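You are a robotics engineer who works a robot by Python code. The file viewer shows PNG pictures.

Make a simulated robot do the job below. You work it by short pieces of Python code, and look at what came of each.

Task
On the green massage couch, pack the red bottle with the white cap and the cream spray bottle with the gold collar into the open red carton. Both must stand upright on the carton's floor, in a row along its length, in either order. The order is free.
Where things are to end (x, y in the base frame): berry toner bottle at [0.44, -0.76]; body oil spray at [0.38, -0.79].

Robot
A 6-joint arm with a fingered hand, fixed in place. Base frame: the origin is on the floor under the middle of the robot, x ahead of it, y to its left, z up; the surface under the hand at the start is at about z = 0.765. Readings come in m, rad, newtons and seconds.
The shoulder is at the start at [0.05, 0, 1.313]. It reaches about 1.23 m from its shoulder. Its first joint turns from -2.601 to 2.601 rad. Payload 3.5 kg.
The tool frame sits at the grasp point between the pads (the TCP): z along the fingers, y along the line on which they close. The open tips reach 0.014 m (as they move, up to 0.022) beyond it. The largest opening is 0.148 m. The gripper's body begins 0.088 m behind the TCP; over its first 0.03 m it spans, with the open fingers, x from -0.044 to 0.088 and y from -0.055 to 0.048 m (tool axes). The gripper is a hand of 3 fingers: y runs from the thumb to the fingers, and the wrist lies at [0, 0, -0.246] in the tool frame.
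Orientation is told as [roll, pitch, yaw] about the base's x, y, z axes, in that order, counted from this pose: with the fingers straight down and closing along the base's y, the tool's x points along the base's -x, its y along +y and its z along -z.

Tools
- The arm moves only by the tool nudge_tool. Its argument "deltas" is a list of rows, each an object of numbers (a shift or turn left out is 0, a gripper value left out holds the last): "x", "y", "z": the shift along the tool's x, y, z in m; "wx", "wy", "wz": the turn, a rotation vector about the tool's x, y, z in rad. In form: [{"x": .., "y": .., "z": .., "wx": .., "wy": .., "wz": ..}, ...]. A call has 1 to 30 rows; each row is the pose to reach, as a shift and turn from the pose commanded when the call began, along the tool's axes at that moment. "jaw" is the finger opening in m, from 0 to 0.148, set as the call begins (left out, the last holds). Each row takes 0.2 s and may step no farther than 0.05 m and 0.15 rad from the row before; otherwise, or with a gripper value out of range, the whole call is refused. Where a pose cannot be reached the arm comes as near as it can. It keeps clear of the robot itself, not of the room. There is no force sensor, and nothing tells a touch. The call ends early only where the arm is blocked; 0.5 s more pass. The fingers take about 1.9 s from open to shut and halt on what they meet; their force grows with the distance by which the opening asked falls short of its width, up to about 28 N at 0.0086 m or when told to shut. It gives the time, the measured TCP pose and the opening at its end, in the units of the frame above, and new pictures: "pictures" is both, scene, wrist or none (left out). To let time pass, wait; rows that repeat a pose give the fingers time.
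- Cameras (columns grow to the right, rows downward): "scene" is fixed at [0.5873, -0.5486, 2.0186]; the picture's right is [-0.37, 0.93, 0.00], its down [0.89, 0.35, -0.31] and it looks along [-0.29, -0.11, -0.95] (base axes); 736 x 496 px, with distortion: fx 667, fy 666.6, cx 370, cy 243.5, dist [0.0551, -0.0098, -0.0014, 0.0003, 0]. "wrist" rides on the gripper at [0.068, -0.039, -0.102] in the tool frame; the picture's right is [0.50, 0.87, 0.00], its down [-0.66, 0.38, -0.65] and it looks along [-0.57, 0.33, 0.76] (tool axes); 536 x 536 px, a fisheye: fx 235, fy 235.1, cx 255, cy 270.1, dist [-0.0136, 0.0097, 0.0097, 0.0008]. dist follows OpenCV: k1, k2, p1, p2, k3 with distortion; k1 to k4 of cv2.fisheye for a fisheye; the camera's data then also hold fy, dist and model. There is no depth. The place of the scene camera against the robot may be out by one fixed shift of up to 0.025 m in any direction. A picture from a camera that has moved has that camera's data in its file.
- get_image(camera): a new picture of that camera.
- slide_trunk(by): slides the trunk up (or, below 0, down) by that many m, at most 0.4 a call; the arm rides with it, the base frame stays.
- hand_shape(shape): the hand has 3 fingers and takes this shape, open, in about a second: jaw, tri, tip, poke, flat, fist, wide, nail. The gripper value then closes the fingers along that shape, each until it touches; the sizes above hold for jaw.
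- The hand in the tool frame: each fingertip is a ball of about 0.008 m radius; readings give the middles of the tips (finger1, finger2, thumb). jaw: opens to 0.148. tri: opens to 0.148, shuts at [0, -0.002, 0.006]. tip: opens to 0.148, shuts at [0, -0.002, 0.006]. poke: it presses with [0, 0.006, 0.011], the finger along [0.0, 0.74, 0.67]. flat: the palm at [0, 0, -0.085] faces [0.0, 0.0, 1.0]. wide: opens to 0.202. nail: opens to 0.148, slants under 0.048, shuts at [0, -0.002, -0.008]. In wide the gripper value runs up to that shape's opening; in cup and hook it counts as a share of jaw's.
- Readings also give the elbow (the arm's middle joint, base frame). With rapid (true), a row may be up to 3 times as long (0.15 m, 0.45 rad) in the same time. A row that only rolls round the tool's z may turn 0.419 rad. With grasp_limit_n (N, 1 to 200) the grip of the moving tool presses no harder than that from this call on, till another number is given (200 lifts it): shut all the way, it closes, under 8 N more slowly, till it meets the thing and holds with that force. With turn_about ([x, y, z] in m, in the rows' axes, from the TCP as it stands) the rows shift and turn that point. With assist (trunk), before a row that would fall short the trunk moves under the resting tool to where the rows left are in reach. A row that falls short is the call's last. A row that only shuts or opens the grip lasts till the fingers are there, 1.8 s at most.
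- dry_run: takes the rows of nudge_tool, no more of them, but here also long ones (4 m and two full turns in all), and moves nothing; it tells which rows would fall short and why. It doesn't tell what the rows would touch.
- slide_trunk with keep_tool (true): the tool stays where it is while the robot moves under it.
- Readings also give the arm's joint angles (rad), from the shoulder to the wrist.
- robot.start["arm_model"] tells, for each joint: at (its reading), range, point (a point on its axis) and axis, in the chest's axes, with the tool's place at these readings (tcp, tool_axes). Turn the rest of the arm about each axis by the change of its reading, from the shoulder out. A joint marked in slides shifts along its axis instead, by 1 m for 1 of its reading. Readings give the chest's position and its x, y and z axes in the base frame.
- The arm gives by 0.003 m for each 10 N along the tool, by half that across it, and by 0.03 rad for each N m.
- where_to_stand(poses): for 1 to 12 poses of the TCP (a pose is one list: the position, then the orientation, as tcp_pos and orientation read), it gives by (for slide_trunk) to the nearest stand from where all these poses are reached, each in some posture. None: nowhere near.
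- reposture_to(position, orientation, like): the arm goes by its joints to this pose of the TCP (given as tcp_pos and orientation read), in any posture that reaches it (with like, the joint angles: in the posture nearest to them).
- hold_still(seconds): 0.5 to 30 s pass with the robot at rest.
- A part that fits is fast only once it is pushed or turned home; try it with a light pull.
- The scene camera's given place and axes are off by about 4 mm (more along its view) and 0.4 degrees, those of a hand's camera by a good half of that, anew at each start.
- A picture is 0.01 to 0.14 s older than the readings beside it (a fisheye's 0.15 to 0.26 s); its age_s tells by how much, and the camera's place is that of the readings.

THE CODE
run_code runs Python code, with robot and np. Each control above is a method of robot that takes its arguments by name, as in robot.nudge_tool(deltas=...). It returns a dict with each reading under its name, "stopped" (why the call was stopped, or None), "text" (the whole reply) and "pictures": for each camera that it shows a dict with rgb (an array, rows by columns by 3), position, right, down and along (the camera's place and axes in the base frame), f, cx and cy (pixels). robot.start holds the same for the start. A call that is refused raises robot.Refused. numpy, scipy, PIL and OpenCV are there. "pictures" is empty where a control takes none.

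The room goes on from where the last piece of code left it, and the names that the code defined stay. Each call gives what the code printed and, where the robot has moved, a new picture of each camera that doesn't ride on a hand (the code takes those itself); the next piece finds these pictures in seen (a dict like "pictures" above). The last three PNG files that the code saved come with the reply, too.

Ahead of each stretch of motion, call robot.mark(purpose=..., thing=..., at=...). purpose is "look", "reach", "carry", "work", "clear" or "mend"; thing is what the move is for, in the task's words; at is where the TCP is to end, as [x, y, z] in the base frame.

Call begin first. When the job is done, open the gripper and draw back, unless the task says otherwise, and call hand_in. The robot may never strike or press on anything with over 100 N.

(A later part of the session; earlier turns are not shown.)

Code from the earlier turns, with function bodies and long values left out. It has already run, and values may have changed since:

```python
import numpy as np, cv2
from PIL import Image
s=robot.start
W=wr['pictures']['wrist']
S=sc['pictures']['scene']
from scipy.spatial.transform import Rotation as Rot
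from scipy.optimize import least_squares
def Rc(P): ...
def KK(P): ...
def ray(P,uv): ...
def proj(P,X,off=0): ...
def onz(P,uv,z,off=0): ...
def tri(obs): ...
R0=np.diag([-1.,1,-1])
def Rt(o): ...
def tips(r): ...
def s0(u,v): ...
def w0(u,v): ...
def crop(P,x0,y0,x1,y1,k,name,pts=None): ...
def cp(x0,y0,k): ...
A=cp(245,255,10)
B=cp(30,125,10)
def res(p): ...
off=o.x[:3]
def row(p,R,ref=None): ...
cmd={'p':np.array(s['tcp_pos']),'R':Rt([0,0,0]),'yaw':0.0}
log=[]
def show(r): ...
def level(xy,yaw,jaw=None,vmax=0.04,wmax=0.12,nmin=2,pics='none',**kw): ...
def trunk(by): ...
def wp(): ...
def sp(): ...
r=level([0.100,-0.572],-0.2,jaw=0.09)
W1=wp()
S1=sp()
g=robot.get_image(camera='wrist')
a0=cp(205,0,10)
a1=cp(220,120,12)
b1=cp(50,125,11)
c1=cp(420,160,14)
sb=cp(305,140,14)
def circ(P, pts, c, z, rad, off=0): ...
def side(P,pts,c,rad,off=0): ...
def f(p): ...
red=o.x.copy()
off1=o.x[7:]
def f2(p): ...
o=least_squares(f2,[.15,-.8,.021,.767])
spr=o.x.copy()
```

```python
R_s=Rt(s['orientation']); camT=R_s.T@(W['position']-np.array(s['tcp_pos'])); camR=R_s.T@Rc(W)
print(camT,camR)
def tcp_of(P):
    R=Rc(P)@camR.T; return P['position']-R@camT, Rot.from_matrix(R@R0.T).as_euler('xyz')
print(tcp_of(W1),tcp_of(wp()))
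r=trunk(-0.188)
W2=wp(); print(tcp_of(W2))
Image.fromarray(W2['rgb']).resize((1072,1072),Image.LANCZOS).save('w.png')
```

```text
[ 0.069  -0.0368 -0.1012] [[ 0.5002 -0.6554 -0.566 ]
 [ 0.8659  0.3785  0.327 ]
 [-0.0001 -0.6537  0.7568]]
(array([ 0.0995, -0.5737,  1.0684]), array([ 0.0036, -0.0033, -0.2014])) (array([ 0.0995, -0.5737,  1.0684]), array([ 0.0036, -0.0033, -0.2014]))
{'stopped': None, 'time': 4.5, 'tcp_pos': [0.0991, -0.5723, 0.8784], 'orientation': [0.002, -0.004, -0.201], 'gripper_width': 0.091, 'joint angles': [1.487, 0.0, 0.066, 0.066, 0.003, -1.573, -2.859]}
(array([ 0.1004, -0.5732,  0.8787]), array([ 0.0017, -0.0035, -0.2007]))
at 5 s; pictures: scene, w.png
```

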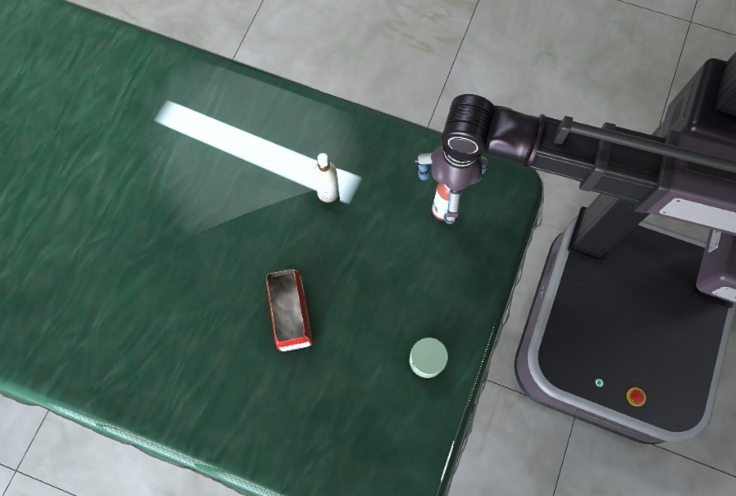

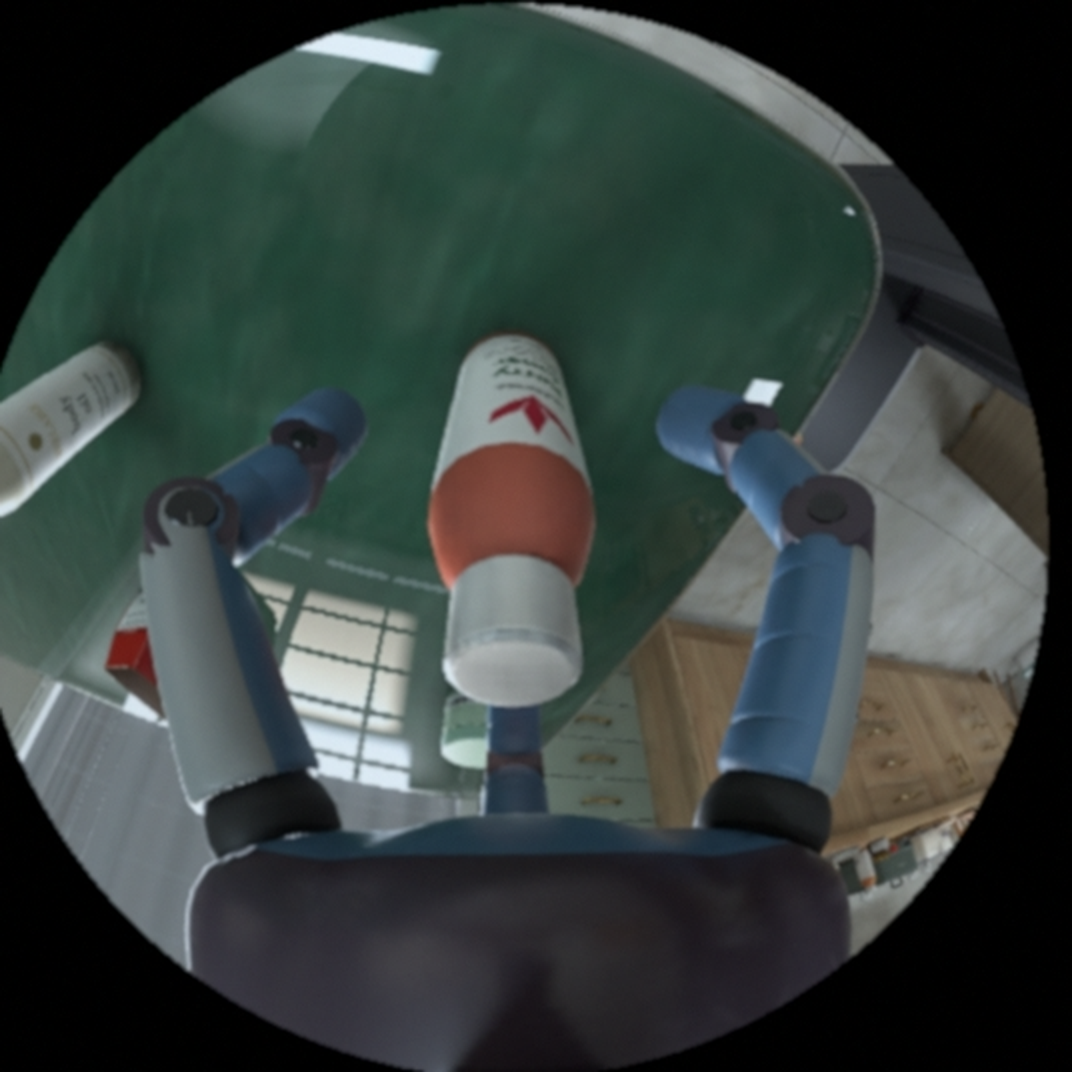

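```python
camT=np.array([0.068,-0.039,-0.102])
print(tcp_of(W2))
def fitc(P,pts,z,c0,rad0):
    o=least_squares(lambda p:circ(P,pts,p[:2],z,p[2]),np.r_[c0,rad0]); return o.x
print(fitc(W2,[w0(*q) for q in [(443,668),(582,668),(512,706),(470,695),(556,695)]],red[2]-.001,red[:2],.014))
print(fitc(W2,[w0(*q) for q in [(512,443),(460,457),(565,457),(436,485),(589,485)]],red[4],red[:2],.023))
print(side(W2,[w0(*q) for q in [(441,450),(584,450),(458,375),(564,375)]],red[:2],red[5]))
W2b=W2
r=level([0.1005,-0.5715],-0.2,jaw=0.0,nmin=4)
print(r['fingertips'])
W3=wp(); print(tcp_of(W3))
Image.fromarray(W3['rgb']).resize((1072,1072),Image.LANCZOS).save('w.png')
```

```text
(array([ 0.0998, -0.5708,  0.8779]), array([ 0.0017, -0.0035, -0.2007]))
[ 0.0981 -0.5707  0.0134]
[ 0.0963 -0.5712  0.0215]
[np.float64(-2.6330730463064547), np.float64(1.3597810354084676), np.float64(-0.842531066930247), np.float64(1.1182743506804906)]
{'stopped': None, 'time': 7.3, 'tcp_pos': [0.0987, -0.5712, 0.8802], 'orientation': [0.002, -0.004, -0.201], 'gripper_width': 0.0402, 'joint angles': [1.487, 0.0, 0.066, 0.066, 0.003, -1.573, -2.857]}
[[0.0228, 0.0138, 0.0049], [-0.0236, 0.0147, 0.0052], [0.0003, -0.0262, 0.006]]
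(array([ 0.0995, -0.571 ,  0.8791]), array([ 0.0014, -0.0026, -0.2006]))
at 7 s; pictures: scene, w.png
```

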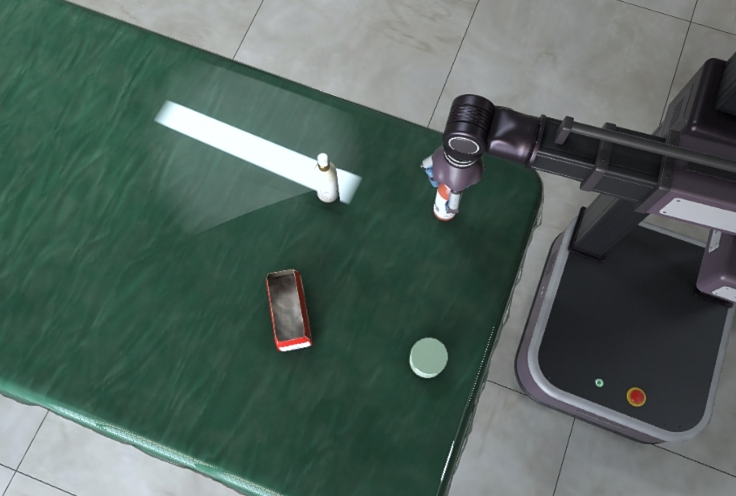

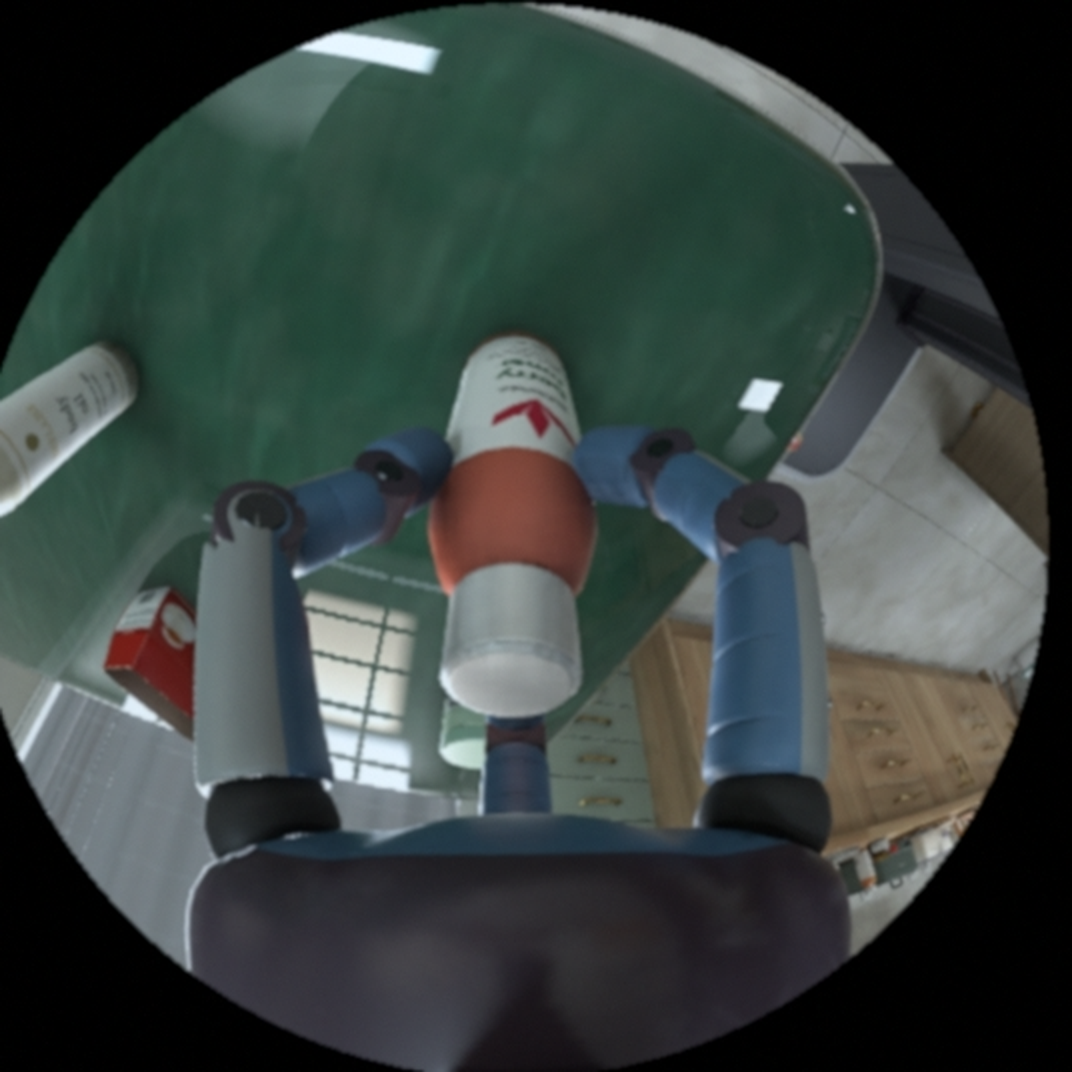

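```python
robot.mark(purpose='carry',thing='red bottle with the white cap',at=[0.435,-0.754,0.884])
r=trunk(0.112)
W4=wp(); print(tcp_of(W4))
if r['gripper_width']>0.035:
    r=level([0.434,-0.754],0.05)
    W5=wp(); S5=sp(); print(tcp_of(W5))
    Image.fromarray(W5['rgb']).resize((1072,1072),Image.LANCZOS).save('w.png')
    crop(W5,195,80,315,240,7,'a.png')
```

```text
{'stopped': None, 'time': 9.1, 'tcp_pos': [0.0997, -0.571, 0.9927], 'orientation': [0.002, -0.004, -0.201], 'gripper_width': 0.0402, 'joint angles': [1.487, 0.0, 0.066, 0.066, 0.003, -1.573, -2.857]}
(array([ 0.099 , -0.5706,  0.9917]), array([ 0.0013, -0.0029, -0.2004]))
{'stopped': None, 'time': 12.6, 'tcp_pos': [0.4334, -0.7542, 0.9926], 'orientation': [0.002, -0.003, 0.048], 'gripper_width': 0.0413, 'joint angles': [1.101, 0.0, 0.202, 0.202, 0.003, -1.571, -2.719]}
(array([ 0.4328, -0.7529,  0.9922]), array([ 0.0023, -0.004 ,  0.0463]))
at 13 s; pictures: scene, w.png, a.png
```

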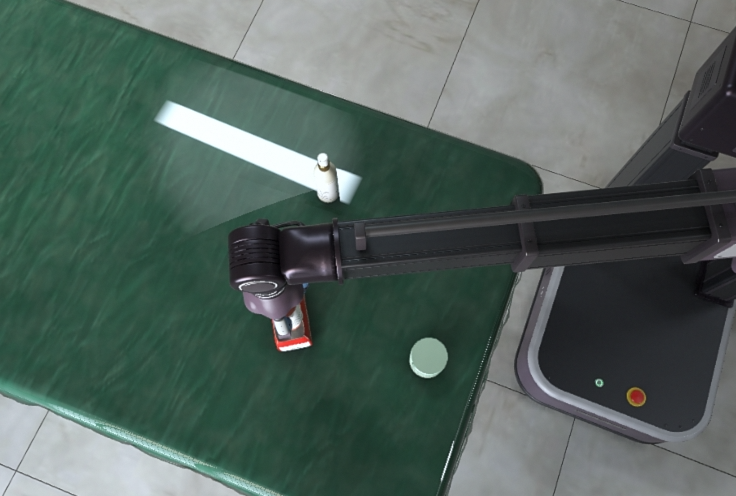

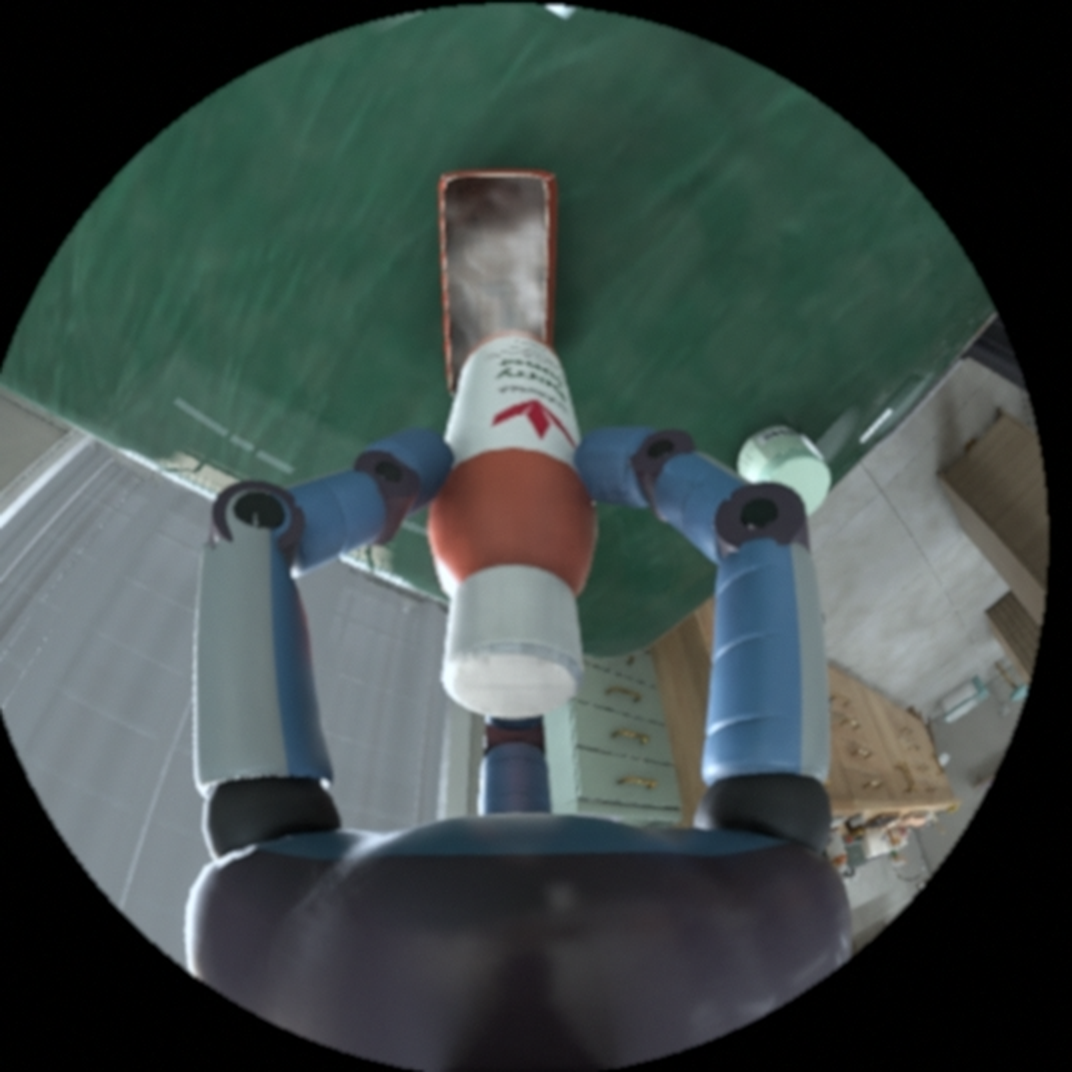

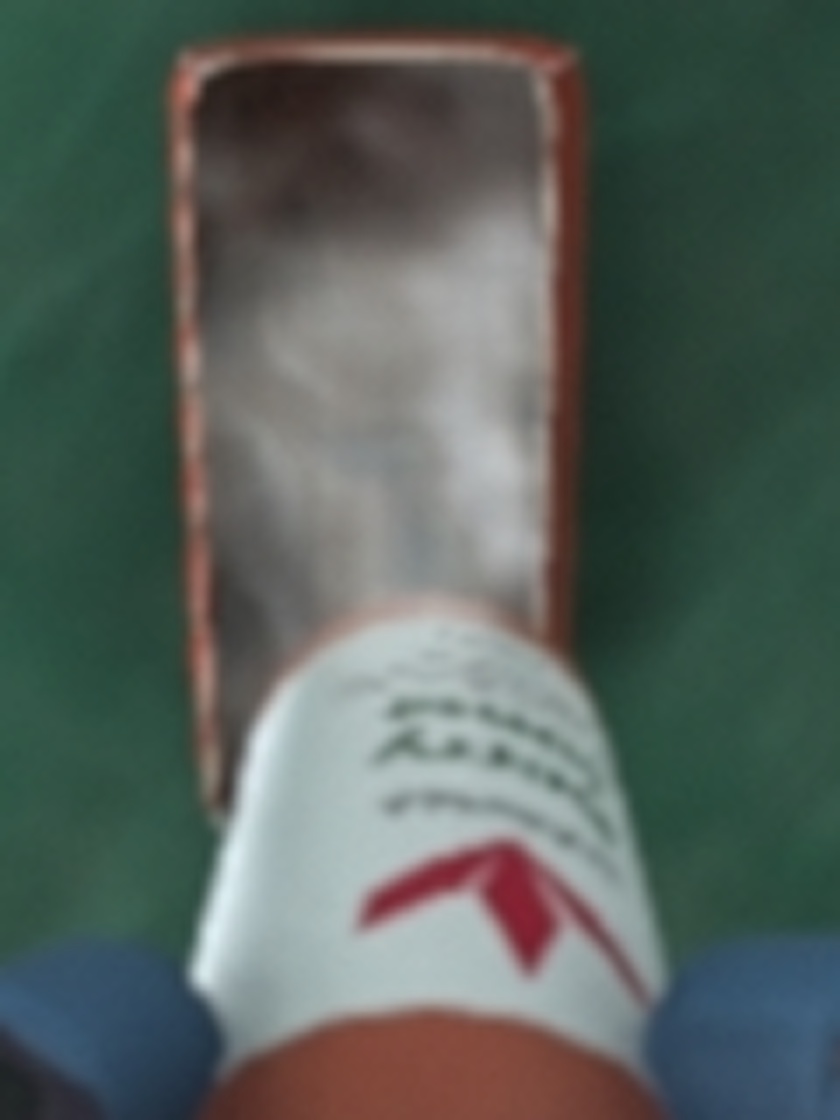

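```python
a5=cp(195,80,7)
def T3(**kw):
    obs=[]
    for k,uv in kw.items():
        P={'S':S,'W':W,'W5':W5}[k]; obs.append((P['position']+(off1 if k=='S' else 0),ray(P,uv)))
    return tri(obs)
print('c1',T3(S=A(487,150),W=B(335,285),W5=a5(545,58)), T3(W=B(335,285),W5=a5(545,58)))
print('c2',T3(S=A(218,195),W=B(160,362),W5=a5(188,60)), T3(W=B(160,362),W5=a5(188,60)))
print('c3',T3(S=A(322,872),W=B(405,975),W5=a5(215,822)), T3(W=B(405,975),W5=a5(215,822)))
print('c4',T3(S=A(595,806),W=B(562,925)))
print('floor',T3(S=A(340,490),W5=a5(288,355)),T3(S=A(425,575),W5=a5(375,450)),T3(S=A(380,370),W5=a5(370,243)))
u=np.array([np.cos(.58),np.sin(.58)]); n=np.array([-u[1],u[0]]); O=np.array([.41,-.775])
def un(X): return np.array([(X[:2]-O)@u,(X[:2]-O)@n])
for z in (.85,.855):
  print('z',z)
  for nm,pts in [('L',[(185,100),(185,200),(190,350),(198,520),(205,680),(212,790)]),('R',[(545,100),(547,200),(544,350),(542,500),(537,610)]),('top',[(250,52),(370,50),(480,52)])]:
    print(nm,[un(onz(W5,a5(*q),z)) for q in pts])
print('tcp',un(tcp_of(W5)[0]))
crop(W5,205,75,305,215,8,'a.png')
crop(W5,205,150,305,370,5,'b.png')
crop(S5,250,270,330,365,11,'c.png')
```

```text
c1 (array([ 0.343 , -0.7857,  0.847 ]), [np.float64(0.004455954641874173), np.float64(0.0011686398113470546), np.float64(0.0041240892806829665)]) (array([ 0.3451, -0.7888,  0.8441]), [np.float64(0.0010132635786413715), np.float64(0.0010132635786414125)])
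c2 (array([ 0.3689, -0.8262,  0.8487]), [np.float64(0.0039360158962572726), np.float64(0.0019812720278407133), np.float64(0.0044967972103085885)]) (array([ 0.3718, -0.8301,  0.8438]), [np.float64(0.0017165597954543297), np.float64(0.0017165597954541534)])
c3 (array([ 0.4744, -0.7598,  0.8457]), [np.float64(0.0045893667109135165), np.float64(0.005148377602974219), np.float64(0.006592679546044182)]) (array([ 0.481 , -0.7632,  0.8386]), [np.float64(0.004401669377382413), np.float64(0.004401669377382294)])
c4 (array([ 0.4441, -0.7155,  0.8531]), [np.float64(0.00024238266852901968), np.float64(0.0002423826685289939)])
floor (array([ 0.4042, -0.7923,  0.8117]), [np.float64(0.004118652336262828), np.float64(0.004118652336263085)]) (array([ 0.4121, -0.7716,  0.8063]), [np.float64(0.0033684477735600395), np.float64(0.003368447773560053)]) (array([ 0.3811, -0.7924,  0.8155]), [np.float64(0.002808069420455137), np.float64(0.002808069420455064)])
z 0.85
L [array([-0.0576, -0.0252]), array([-0.0428, -0.0259]), array([-0.0202, -0.0263]), array([ 0.0061, -0.0266]), array([ 0.0319, -0.0271]), array([ 0.0506, -0.0273])]
R [array([-0.0563,  0.0236]), array([-0.0415,  0.024 ]), array([-0.019 ,  0.0238]), array([0.004 , 0.0238]), array([0.0214, 0.0234])]
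top [array([-0.0641, -0.0161]), array([-0.0636,  0.    ]), array([-0.0632,  0.0148])]
z 0.855
L [array([-0.0574, -0.0246]), array([-0.0429, -0.0252]), array([-0.0208, -0.0256]), array([ 0.005 , -0.0259]), array([ 0.0303, -0.0264]), array([ 0.0486, -0.0266])]
R [array([-0.0561,  0.0232]), array([-0.0416,  0.0236]), array([-0.0196,  0.0234]), array([0.0029, 0.0235]), array([0.02 , 0.023])]
top [array([-0.0637, -0.0156]), array([-0.0633,  0.0002]), array([-0.0629,  0.0146])]
tcp [0.0312 0.0059]
at 13 s; pictures: a.png, b.png, c.png
```

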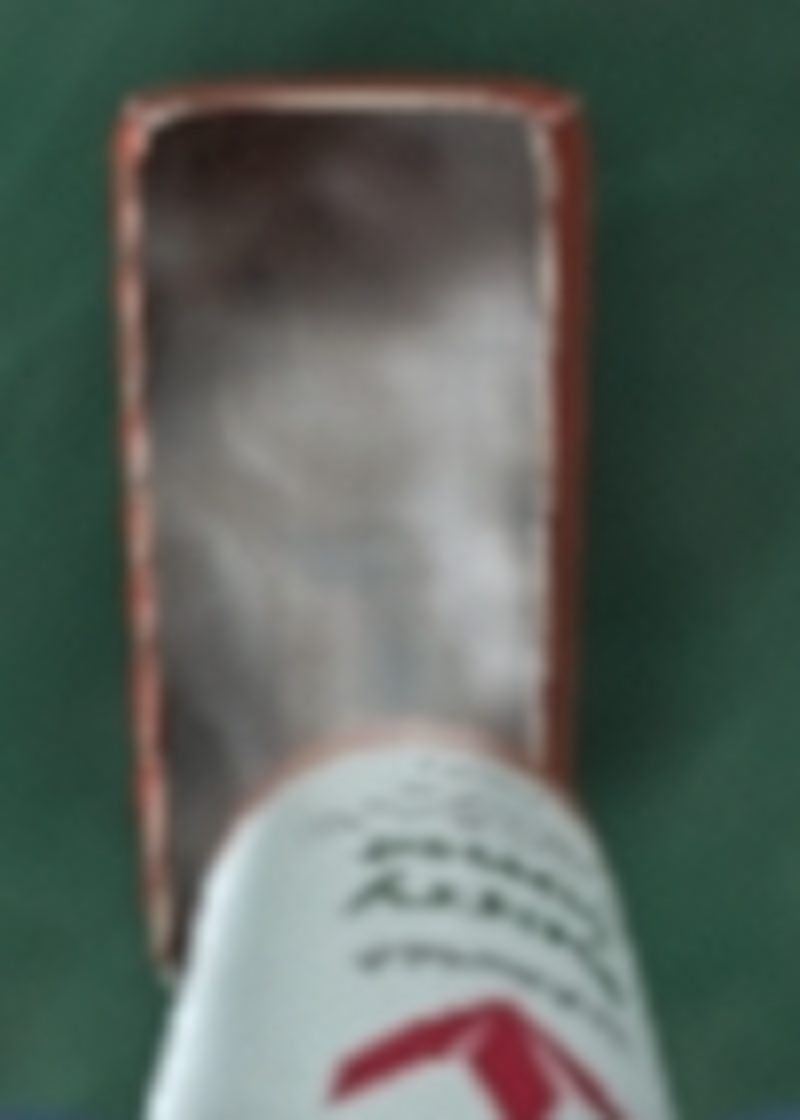

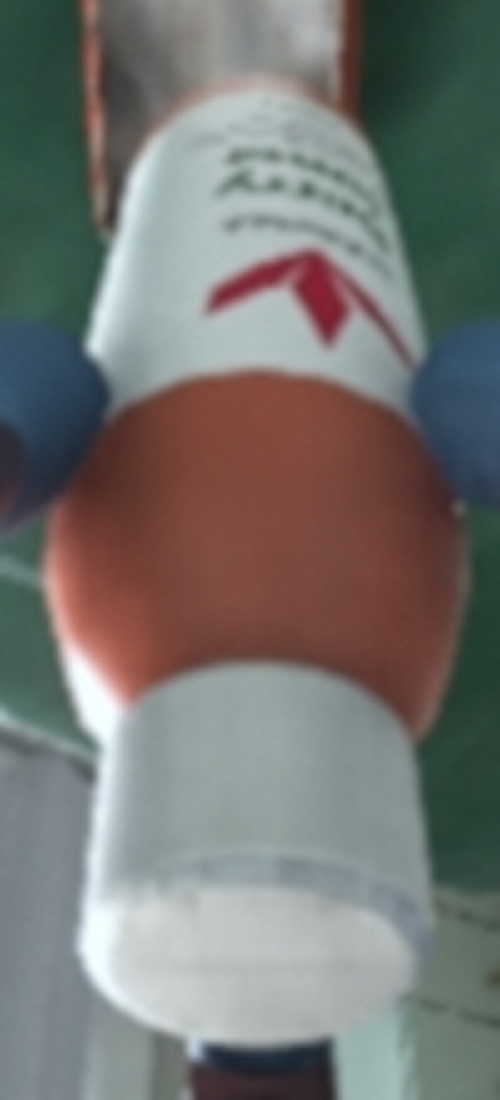

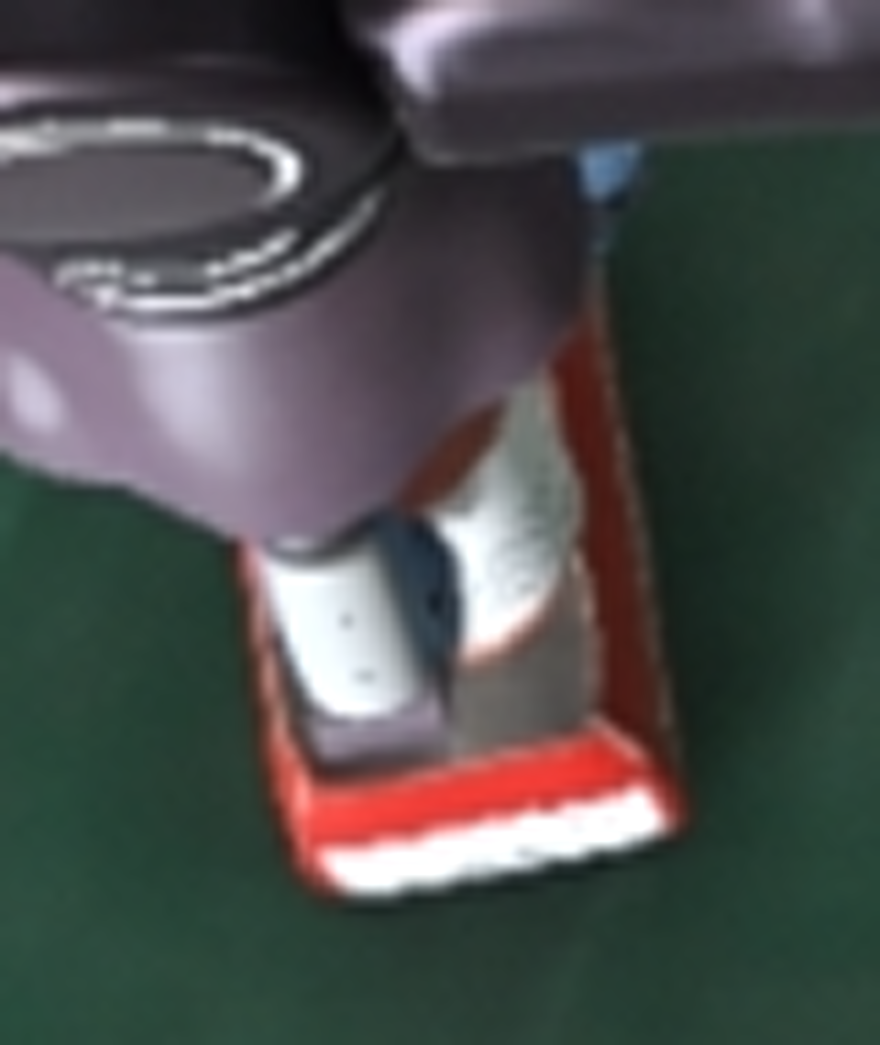

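```python
from scipy.ndimage import map_coordinates, gaussian_filter
def avg(cam,N=6):
    Ps=[robot.get_image(camera=cam)['pictures'][cam] for _ in range(N)]
    P=dict(Ps[-1]); P['f32']=np.mean([p['rgb'].astype(float) for p in Ps],0); P['rgb']=P['f32'].round().astype(np.uint8); return P
def edge(P,v,u0,u1,ch=None):
    im=P['rgb'].astype(float); g=im[v,:,0] if ch is None else im[v,:,ch]
    d=np.abs(np.gradient(g)); i=u0+np.argmax(d[u0:u1+1]); w=d[i-2:i+3]**2
    return (w*np.arange(i-2,i+3)).sum()/w.sum()
for nm,P in (('W2',W2),('W3',W3),('W4',W4),('W5',W5)):
    print(nm)
    for v in (185,190,195,200,205,210,262,320,330):
        if v<215: l,rr=edge(P,v,218,235),edge(P,v,277,296)
        elif v<300: l,rr=edge(P,v,210,219),edge(P,v,293,302)
        else: l,rr=edge(P,v,217,227),edge(P,v,285,295)
        print(v,round(l,2),round(rr,2),round((l+rr)/2,2),round(rr-l,2))
```

```text
W2
185 229.45 280.04 254.74 50.59
190 228.19 281.37 254.78 53.19
195 227.0 282.84 254.92 55.83
200 225.78 283.97 254.88 58.19
205 224.28 285.22 254.75 60.94
210 223.12 286.59 254.85 63.47
262 213.26 297.46 255.36 84.2
320 221.87 290.01 255.94 68.14
330 220.95 290.72 255.83 69.76
W3
185 231.08 281.85 256.47 50.77
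190 229.65 283.42 256.53 53.77
195 228.69 284.39 256.54 55.71
200 227.22 285.64 256.43 58.43
205 225.66 286.93 256.3 61.26
210 224.33 288.12 256.23 63.79
262 213.14 298.81 255.97 85.67
320 221.61 289.53 255.57 67.91
330 220.3 290.2 255.25 69.9
W4
185 231.13 282.03 256.58 50.9
190 229.71 283.36 256.54 53.65
195 228.77 284.39 256.58 55.62
200 227.26 285.81 256.53 58.55
205 225.62 286.91 256.26 61.28
210 224.32 288.09 256.2 63.78
262 213.1 298.74 255.92 85.64
320 221.25 289.33 255.29 68.08
330 220.09 289.83 254.96 69.73
W5
185 230.1 281.04 255.57 50.94
190 228.91 282.52 255.72 53.61
195 228.28 283.98 256.13 55.7
200 226.45 285.27 255.86 58.82
205 225.16 286.44 255.8 61.28
210 223.73 287.64 255.69 63.9
262 213.24 298.66 255.95 85.42
320 222.0 289.9 255.95 67.9
330 221.03 290.91 255.97 69.88
at 13 s; pictures: none, as the robot has not moved
```

```python
print(un(onz(W5,(255.6,185),.885)))
r=level(cmd['p'][:2]-0.0085*n,0.05,nmin=2)
W6=avg('wrist',3); S6=avg('scene',3); print(tcp_of(W6),un(tcp_of(W6)[0]))
crop(W6,205,75,305,215,8,'a.png')
crop(S6,250,270,330,365,11,'c.png')
```

```text
[0.0296 0.0068]
{'stopped': None, 'time': 13.4, 'tcp_pos': [0.4384, -0.7616, 0.9933], 'orientation': [0.002, -0.005, 0.048], 'gripper_width': 0.0413, 'joint angles': [1.101, 0.0, 0.206, 0.206, 0.003, -1.571, -2.719]}
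(array([ 0.4374, -0.7601,  0.9915]), array([ 0.0011, -0.0039,  0.0479])) [ 0.0311 -0.0025]
at 13 s; pictures: scene, a.png, c.png
```

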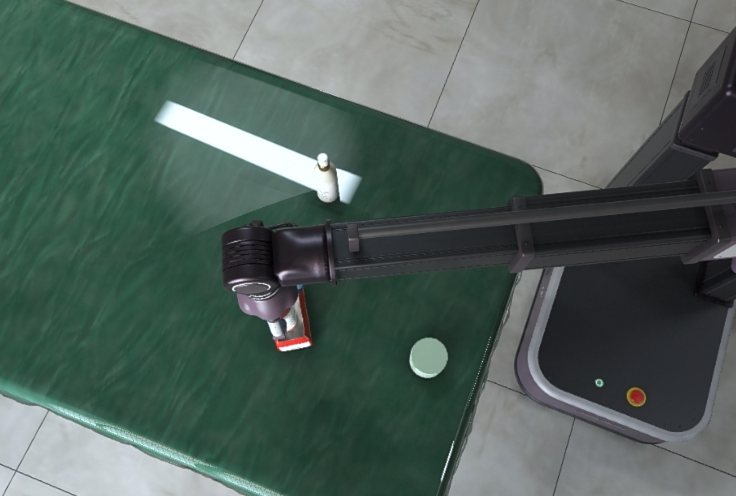

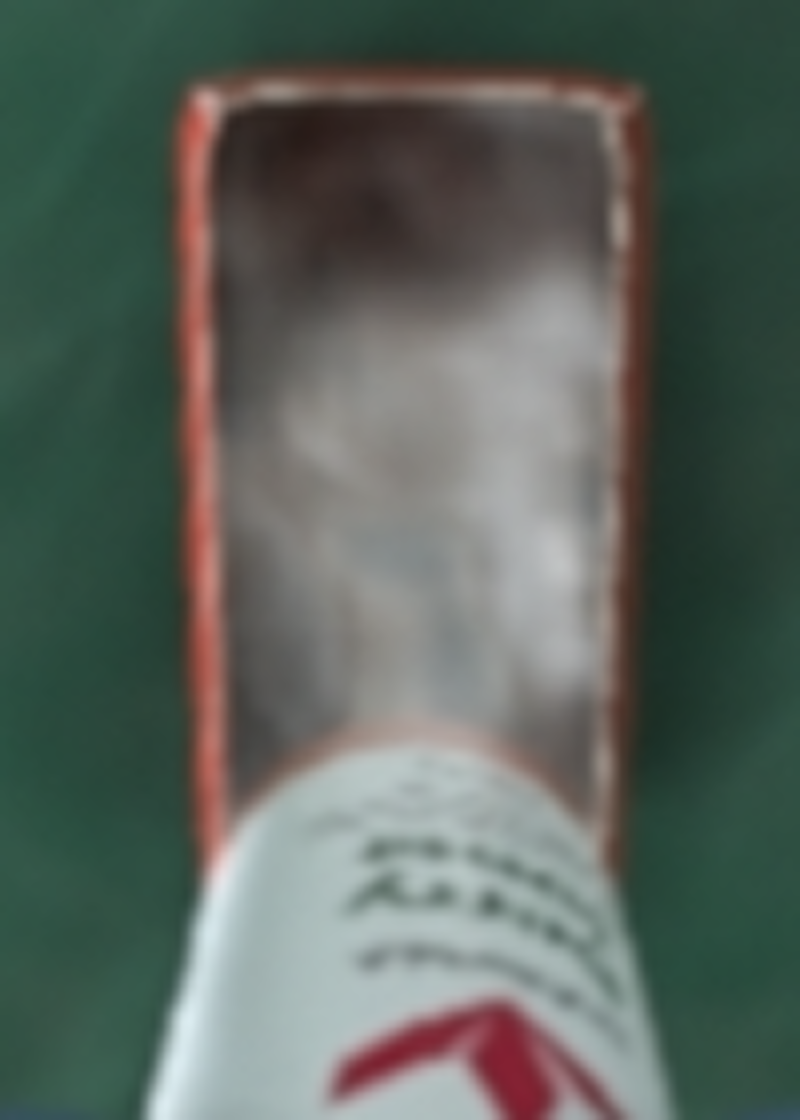

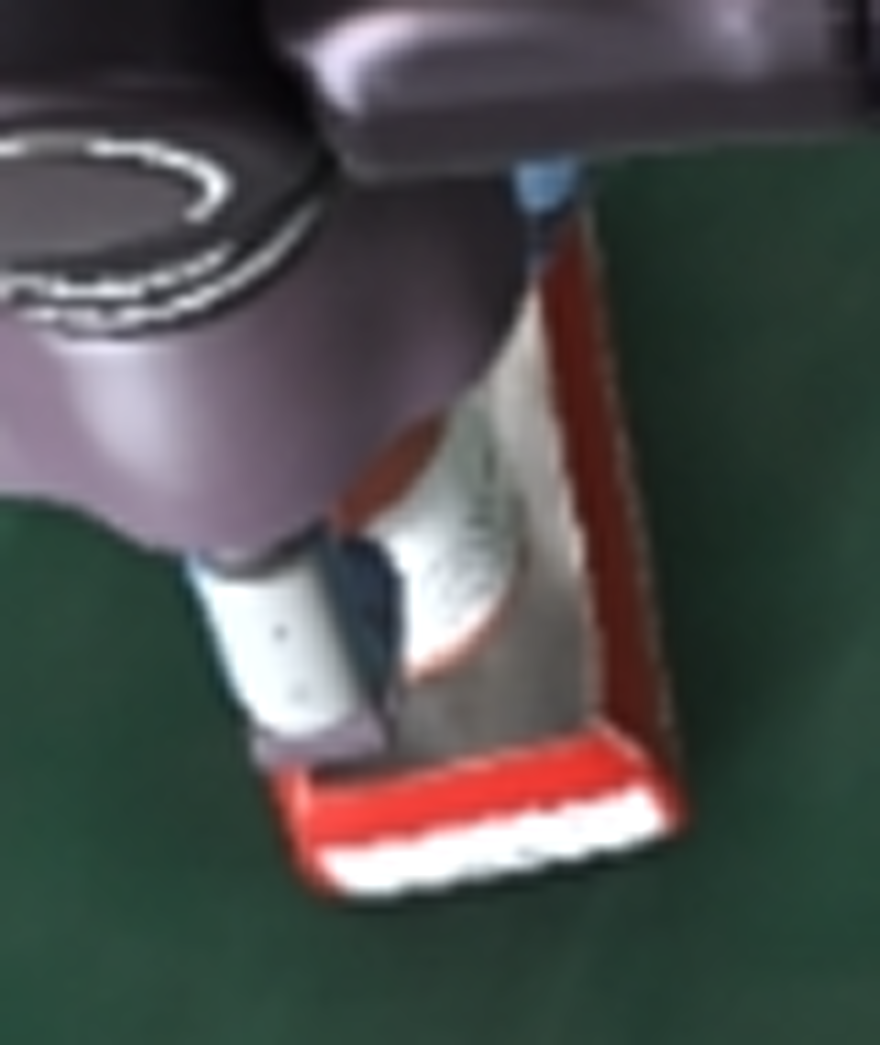

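```python
r=trunk(-0.043)
W7=avg('wrist',3); S7=avg('scene',3); print(tcp_of(W7),un(tcp_of(W7)[0]))
crop(W7,195,70,315,230,7,'a.png')
crop(S7,250,270,330,365,11,'c.png')
```

```text
{'stopped': None, 'time': 14.5, 'tcp_pos': [0.4358, -0.7601, 0.948], 'orientation': [0.002, -0.005, 0.048], 'gripper_width': 0.0409, 'joint angles': [1.101, 0.0, 0.206, 0.206, 0.003, -1.571, -2.719]}
(array([ 0.4366, -0.7599,  0.9493]), array([ 0.0009, -0.0036,  0.0466])) [ 0.0305 -0.0019]
at 14 s; pictures: scene, a.png, c.png
```

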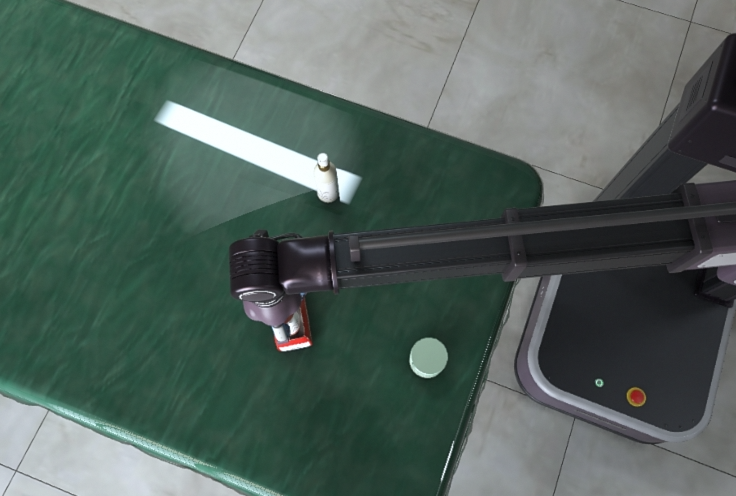

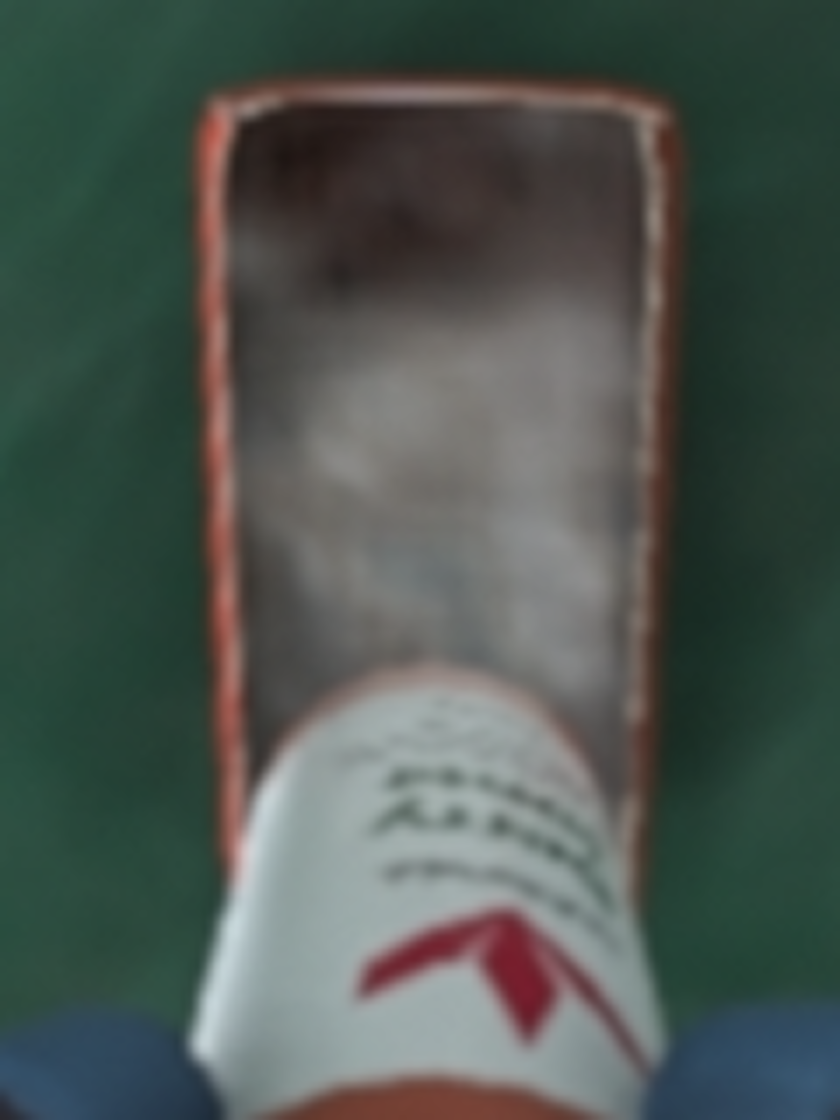

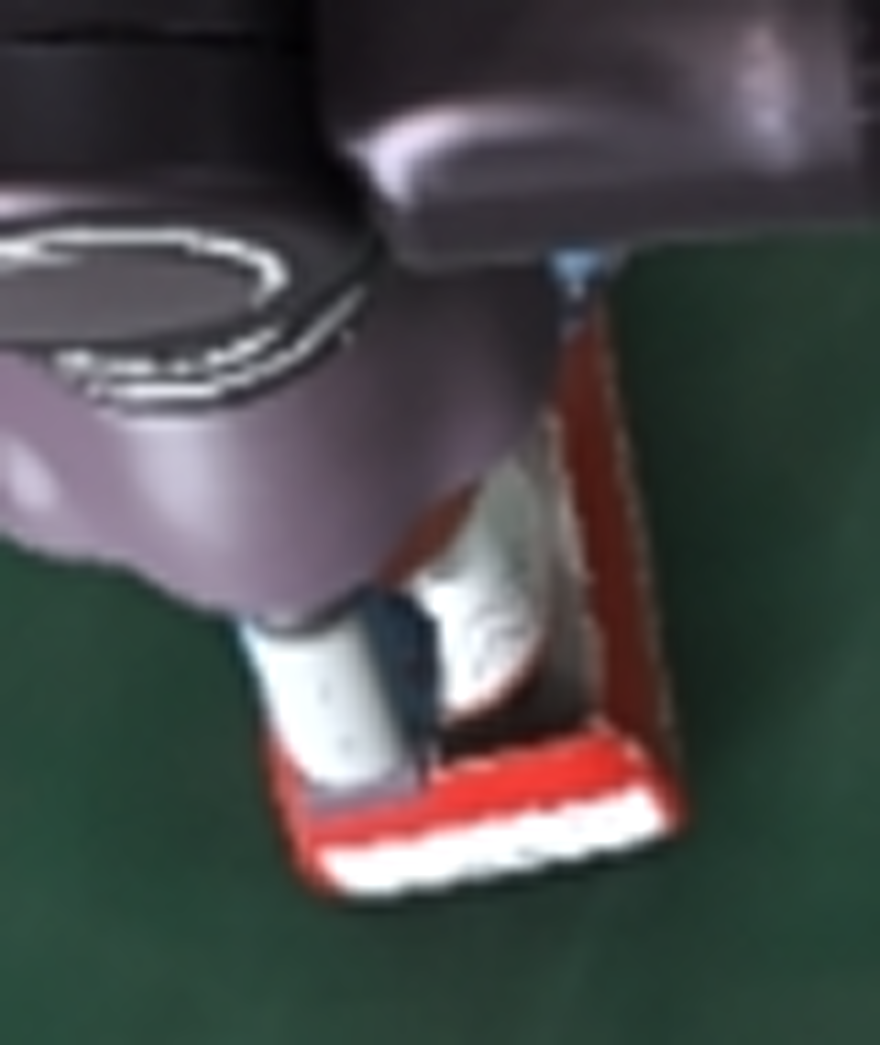

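```python
def ortho(P,z,off=0,res=0.0005,ur=(-.08,.08),nr=(-.045,.045)):
    us=np.arange(*ur,res); ns=np.arange(*nr,res); U,N=np.meshgrid(us,ns,indexing='ij')
    X=np.c_[O[0]+U.ravel()*u[0]+N.ravel()*n[0],O[1]+U.ravel()*u[1]+N.ravel()*n[1],np.broadcast_to(z,U.shape).ravel()]
    q=proj(P,X,off); im=P.get('f32',P['rgb']).astype(np.float32)
    return cv2.remap(im,q[:,0].reshape(U.shape).astype(np.float32),q[:,1].reshape(U.shape).astype(np.float32),cv2.INTER_CUBIC)
def rimw(P,z,off=0):
    im=ortho(P,z,off); g=im[:,:,1]+im[:,:,2]; out=[]
    for a in (-.045,-.03,-.015,0):
        i=int((a+.08)/.0005); l=im[i-12:i+12].mean(0); red_=l[:,0]-l[:,1]
        pr=np.gradient(red_)
        iL=20+np.argmax(pr[20:50]); iR=130+np.argmin(pr[130:175])
        pk=l[:,0]; jL=25+np.argmax(pk[25:44]); jR=131+np.argmax(pk[131:150])
        def sub(y,j): return j+.5*(y[j-1]-y[j+1])/(y[j-1]-2*y[j]+y[j+1])
        out.append((round(sub(pk,jL)*.5-45,2),round(sub(pk,jR)*.5-45,2)))
    return np.array(out)
for z in (.84,.85):
    for P in (W5,W6,W7): 
        w=rimw(P,z); print(z,w.mean(1),np.diff(w).ravel())
ims=[ortho(S,.85,off1),ortho(W,.85),ortho(W5,.85),ortho(W6,.85),ortho(W7,.85)]
Image.fromarray(np.clip(np.hstack(ims),0,255).astype(np.uint8)).resize((1620,576),Image.BICUBIC).save('a.png')
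```

```text
0.84 [-1.24  -4.33  -2.71  -2.545] [52.34 46.86 49.88 50.83]
0.84 [-1.215 -2.17  -4.445 -4.725] [52.81 51.28 46.89 46.59]
0.84 [ 0.305  0.025 -6.345 -3.35 ] [52.51 52.31 39.79 46.36]
0.85 [-0.915 -1.67  -1.275 -3.91 ] [50.27 49.5  50.01 45.38]
0.85 [-1.24  -1.795 -1.67  -2.38 ] [50.72 49.95 50.36 49.28]
0.85 [ 0.26  -0.025 -0.055 -2.92 ] [50.04 49.87 50.05 44.76]
at 14 s; pictures: a.png
```

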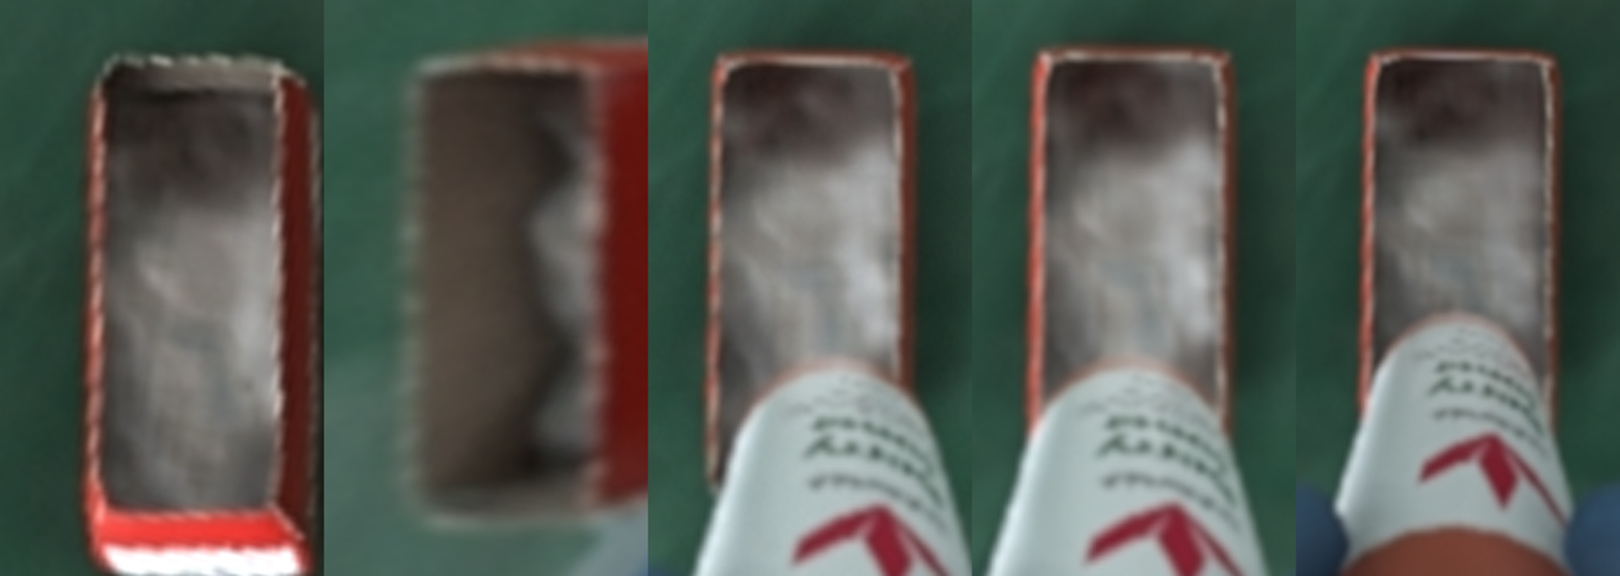

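```python
def shift(Pa,Pb,box):
    x0,y0,x1,y1=box
    a=cv2.GaussianBlur(Pa.get('f32',Pa['rgb']).astype(np.float32)[:,:,1],(0,0),.8); b=cv2.GaussianBlur(Pb.get('f32',Pb['rgb']).astype(np.float32)[:,:,1],(0,0),.8)
    M=np.array([[1,0,x0],[0,1,y0]],np.float32)
    try:
        cc,M=cv2.findTransformECC(a[y0:y1,x0:x1],b,M,cv2.MOTION_TRANSLATION,(3,100,1e-6),None,1); return np.round([M[0,2]-x0,M[1,2]-y0,cc],2)
    except Exception as e: return None
def held(Pa,Pb): return dict(text=shift(Pa,Pb,(243,175,275,198)),logo=shift(Pa,Pb,(243,196,280,230)),cap=shift(Pa,Pb,(235,270,280,295)),finger=shift(Pa,Pb,(180,225,205,255)))
print(held(W6,W7))
r=trunk(-0.017); print(r['chest position'],r['chest position'][2]-r['tcp_pos'][2],[round(q['chest position'][2]-q['tcp_pos'][2],4) for q in log])
W8=avg('wrist',3); S8=avg('scene',3); print(tcp_of(W8),un(tcp_of(W8)[0])); print(held(W7,W8))
crop(W8,195,70,315,230,7,'a.png')
crop(S8,250,270,330,365,11,'c.png')
```

```text
{'text': array([-0.02, -0.09,  0.98]), 'logo': array([-0.08, -0.19,  1.  ]), 'cap': array([-0.14, -0.28,  1.  ]), 'finger': array([-0.08,  0.08,  1.  ])}
{'stopped': None, 'time': 15.3, 'tcp_pos': [0.4356, -0.7597, 0.9319], 'orientation': [0.002, -0.005, 0.048], 'gripper_width': 0.0409, 'joint angles': [1.101, 0.0, 0.206, 0.206, 0.003, -1.571, -2.719]}
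[0.0002, -0.0002, 1.1761] 0.24419999999999997 [0.2459, 0.2451, 0.2451, 0.2461, 0.2461, 0.2454, 0.2469, 0.2442]
(array([ 0.4368, -0.7605,  0.9308]), array([ 0.0022, -0.004 ,  0.0478])) [ 0.0303 -0.0026]
{'text': array([0.08, 0.02, 0.94]), 'logo': array([0.03, 0.  , 1.  ]), 'cap': array([0.02, 0.  , 1.  ]), 'finger': array([ 0.08, -0.05,  1.  ])}
at 15 s; pictures: scene, a.png, c.png
```

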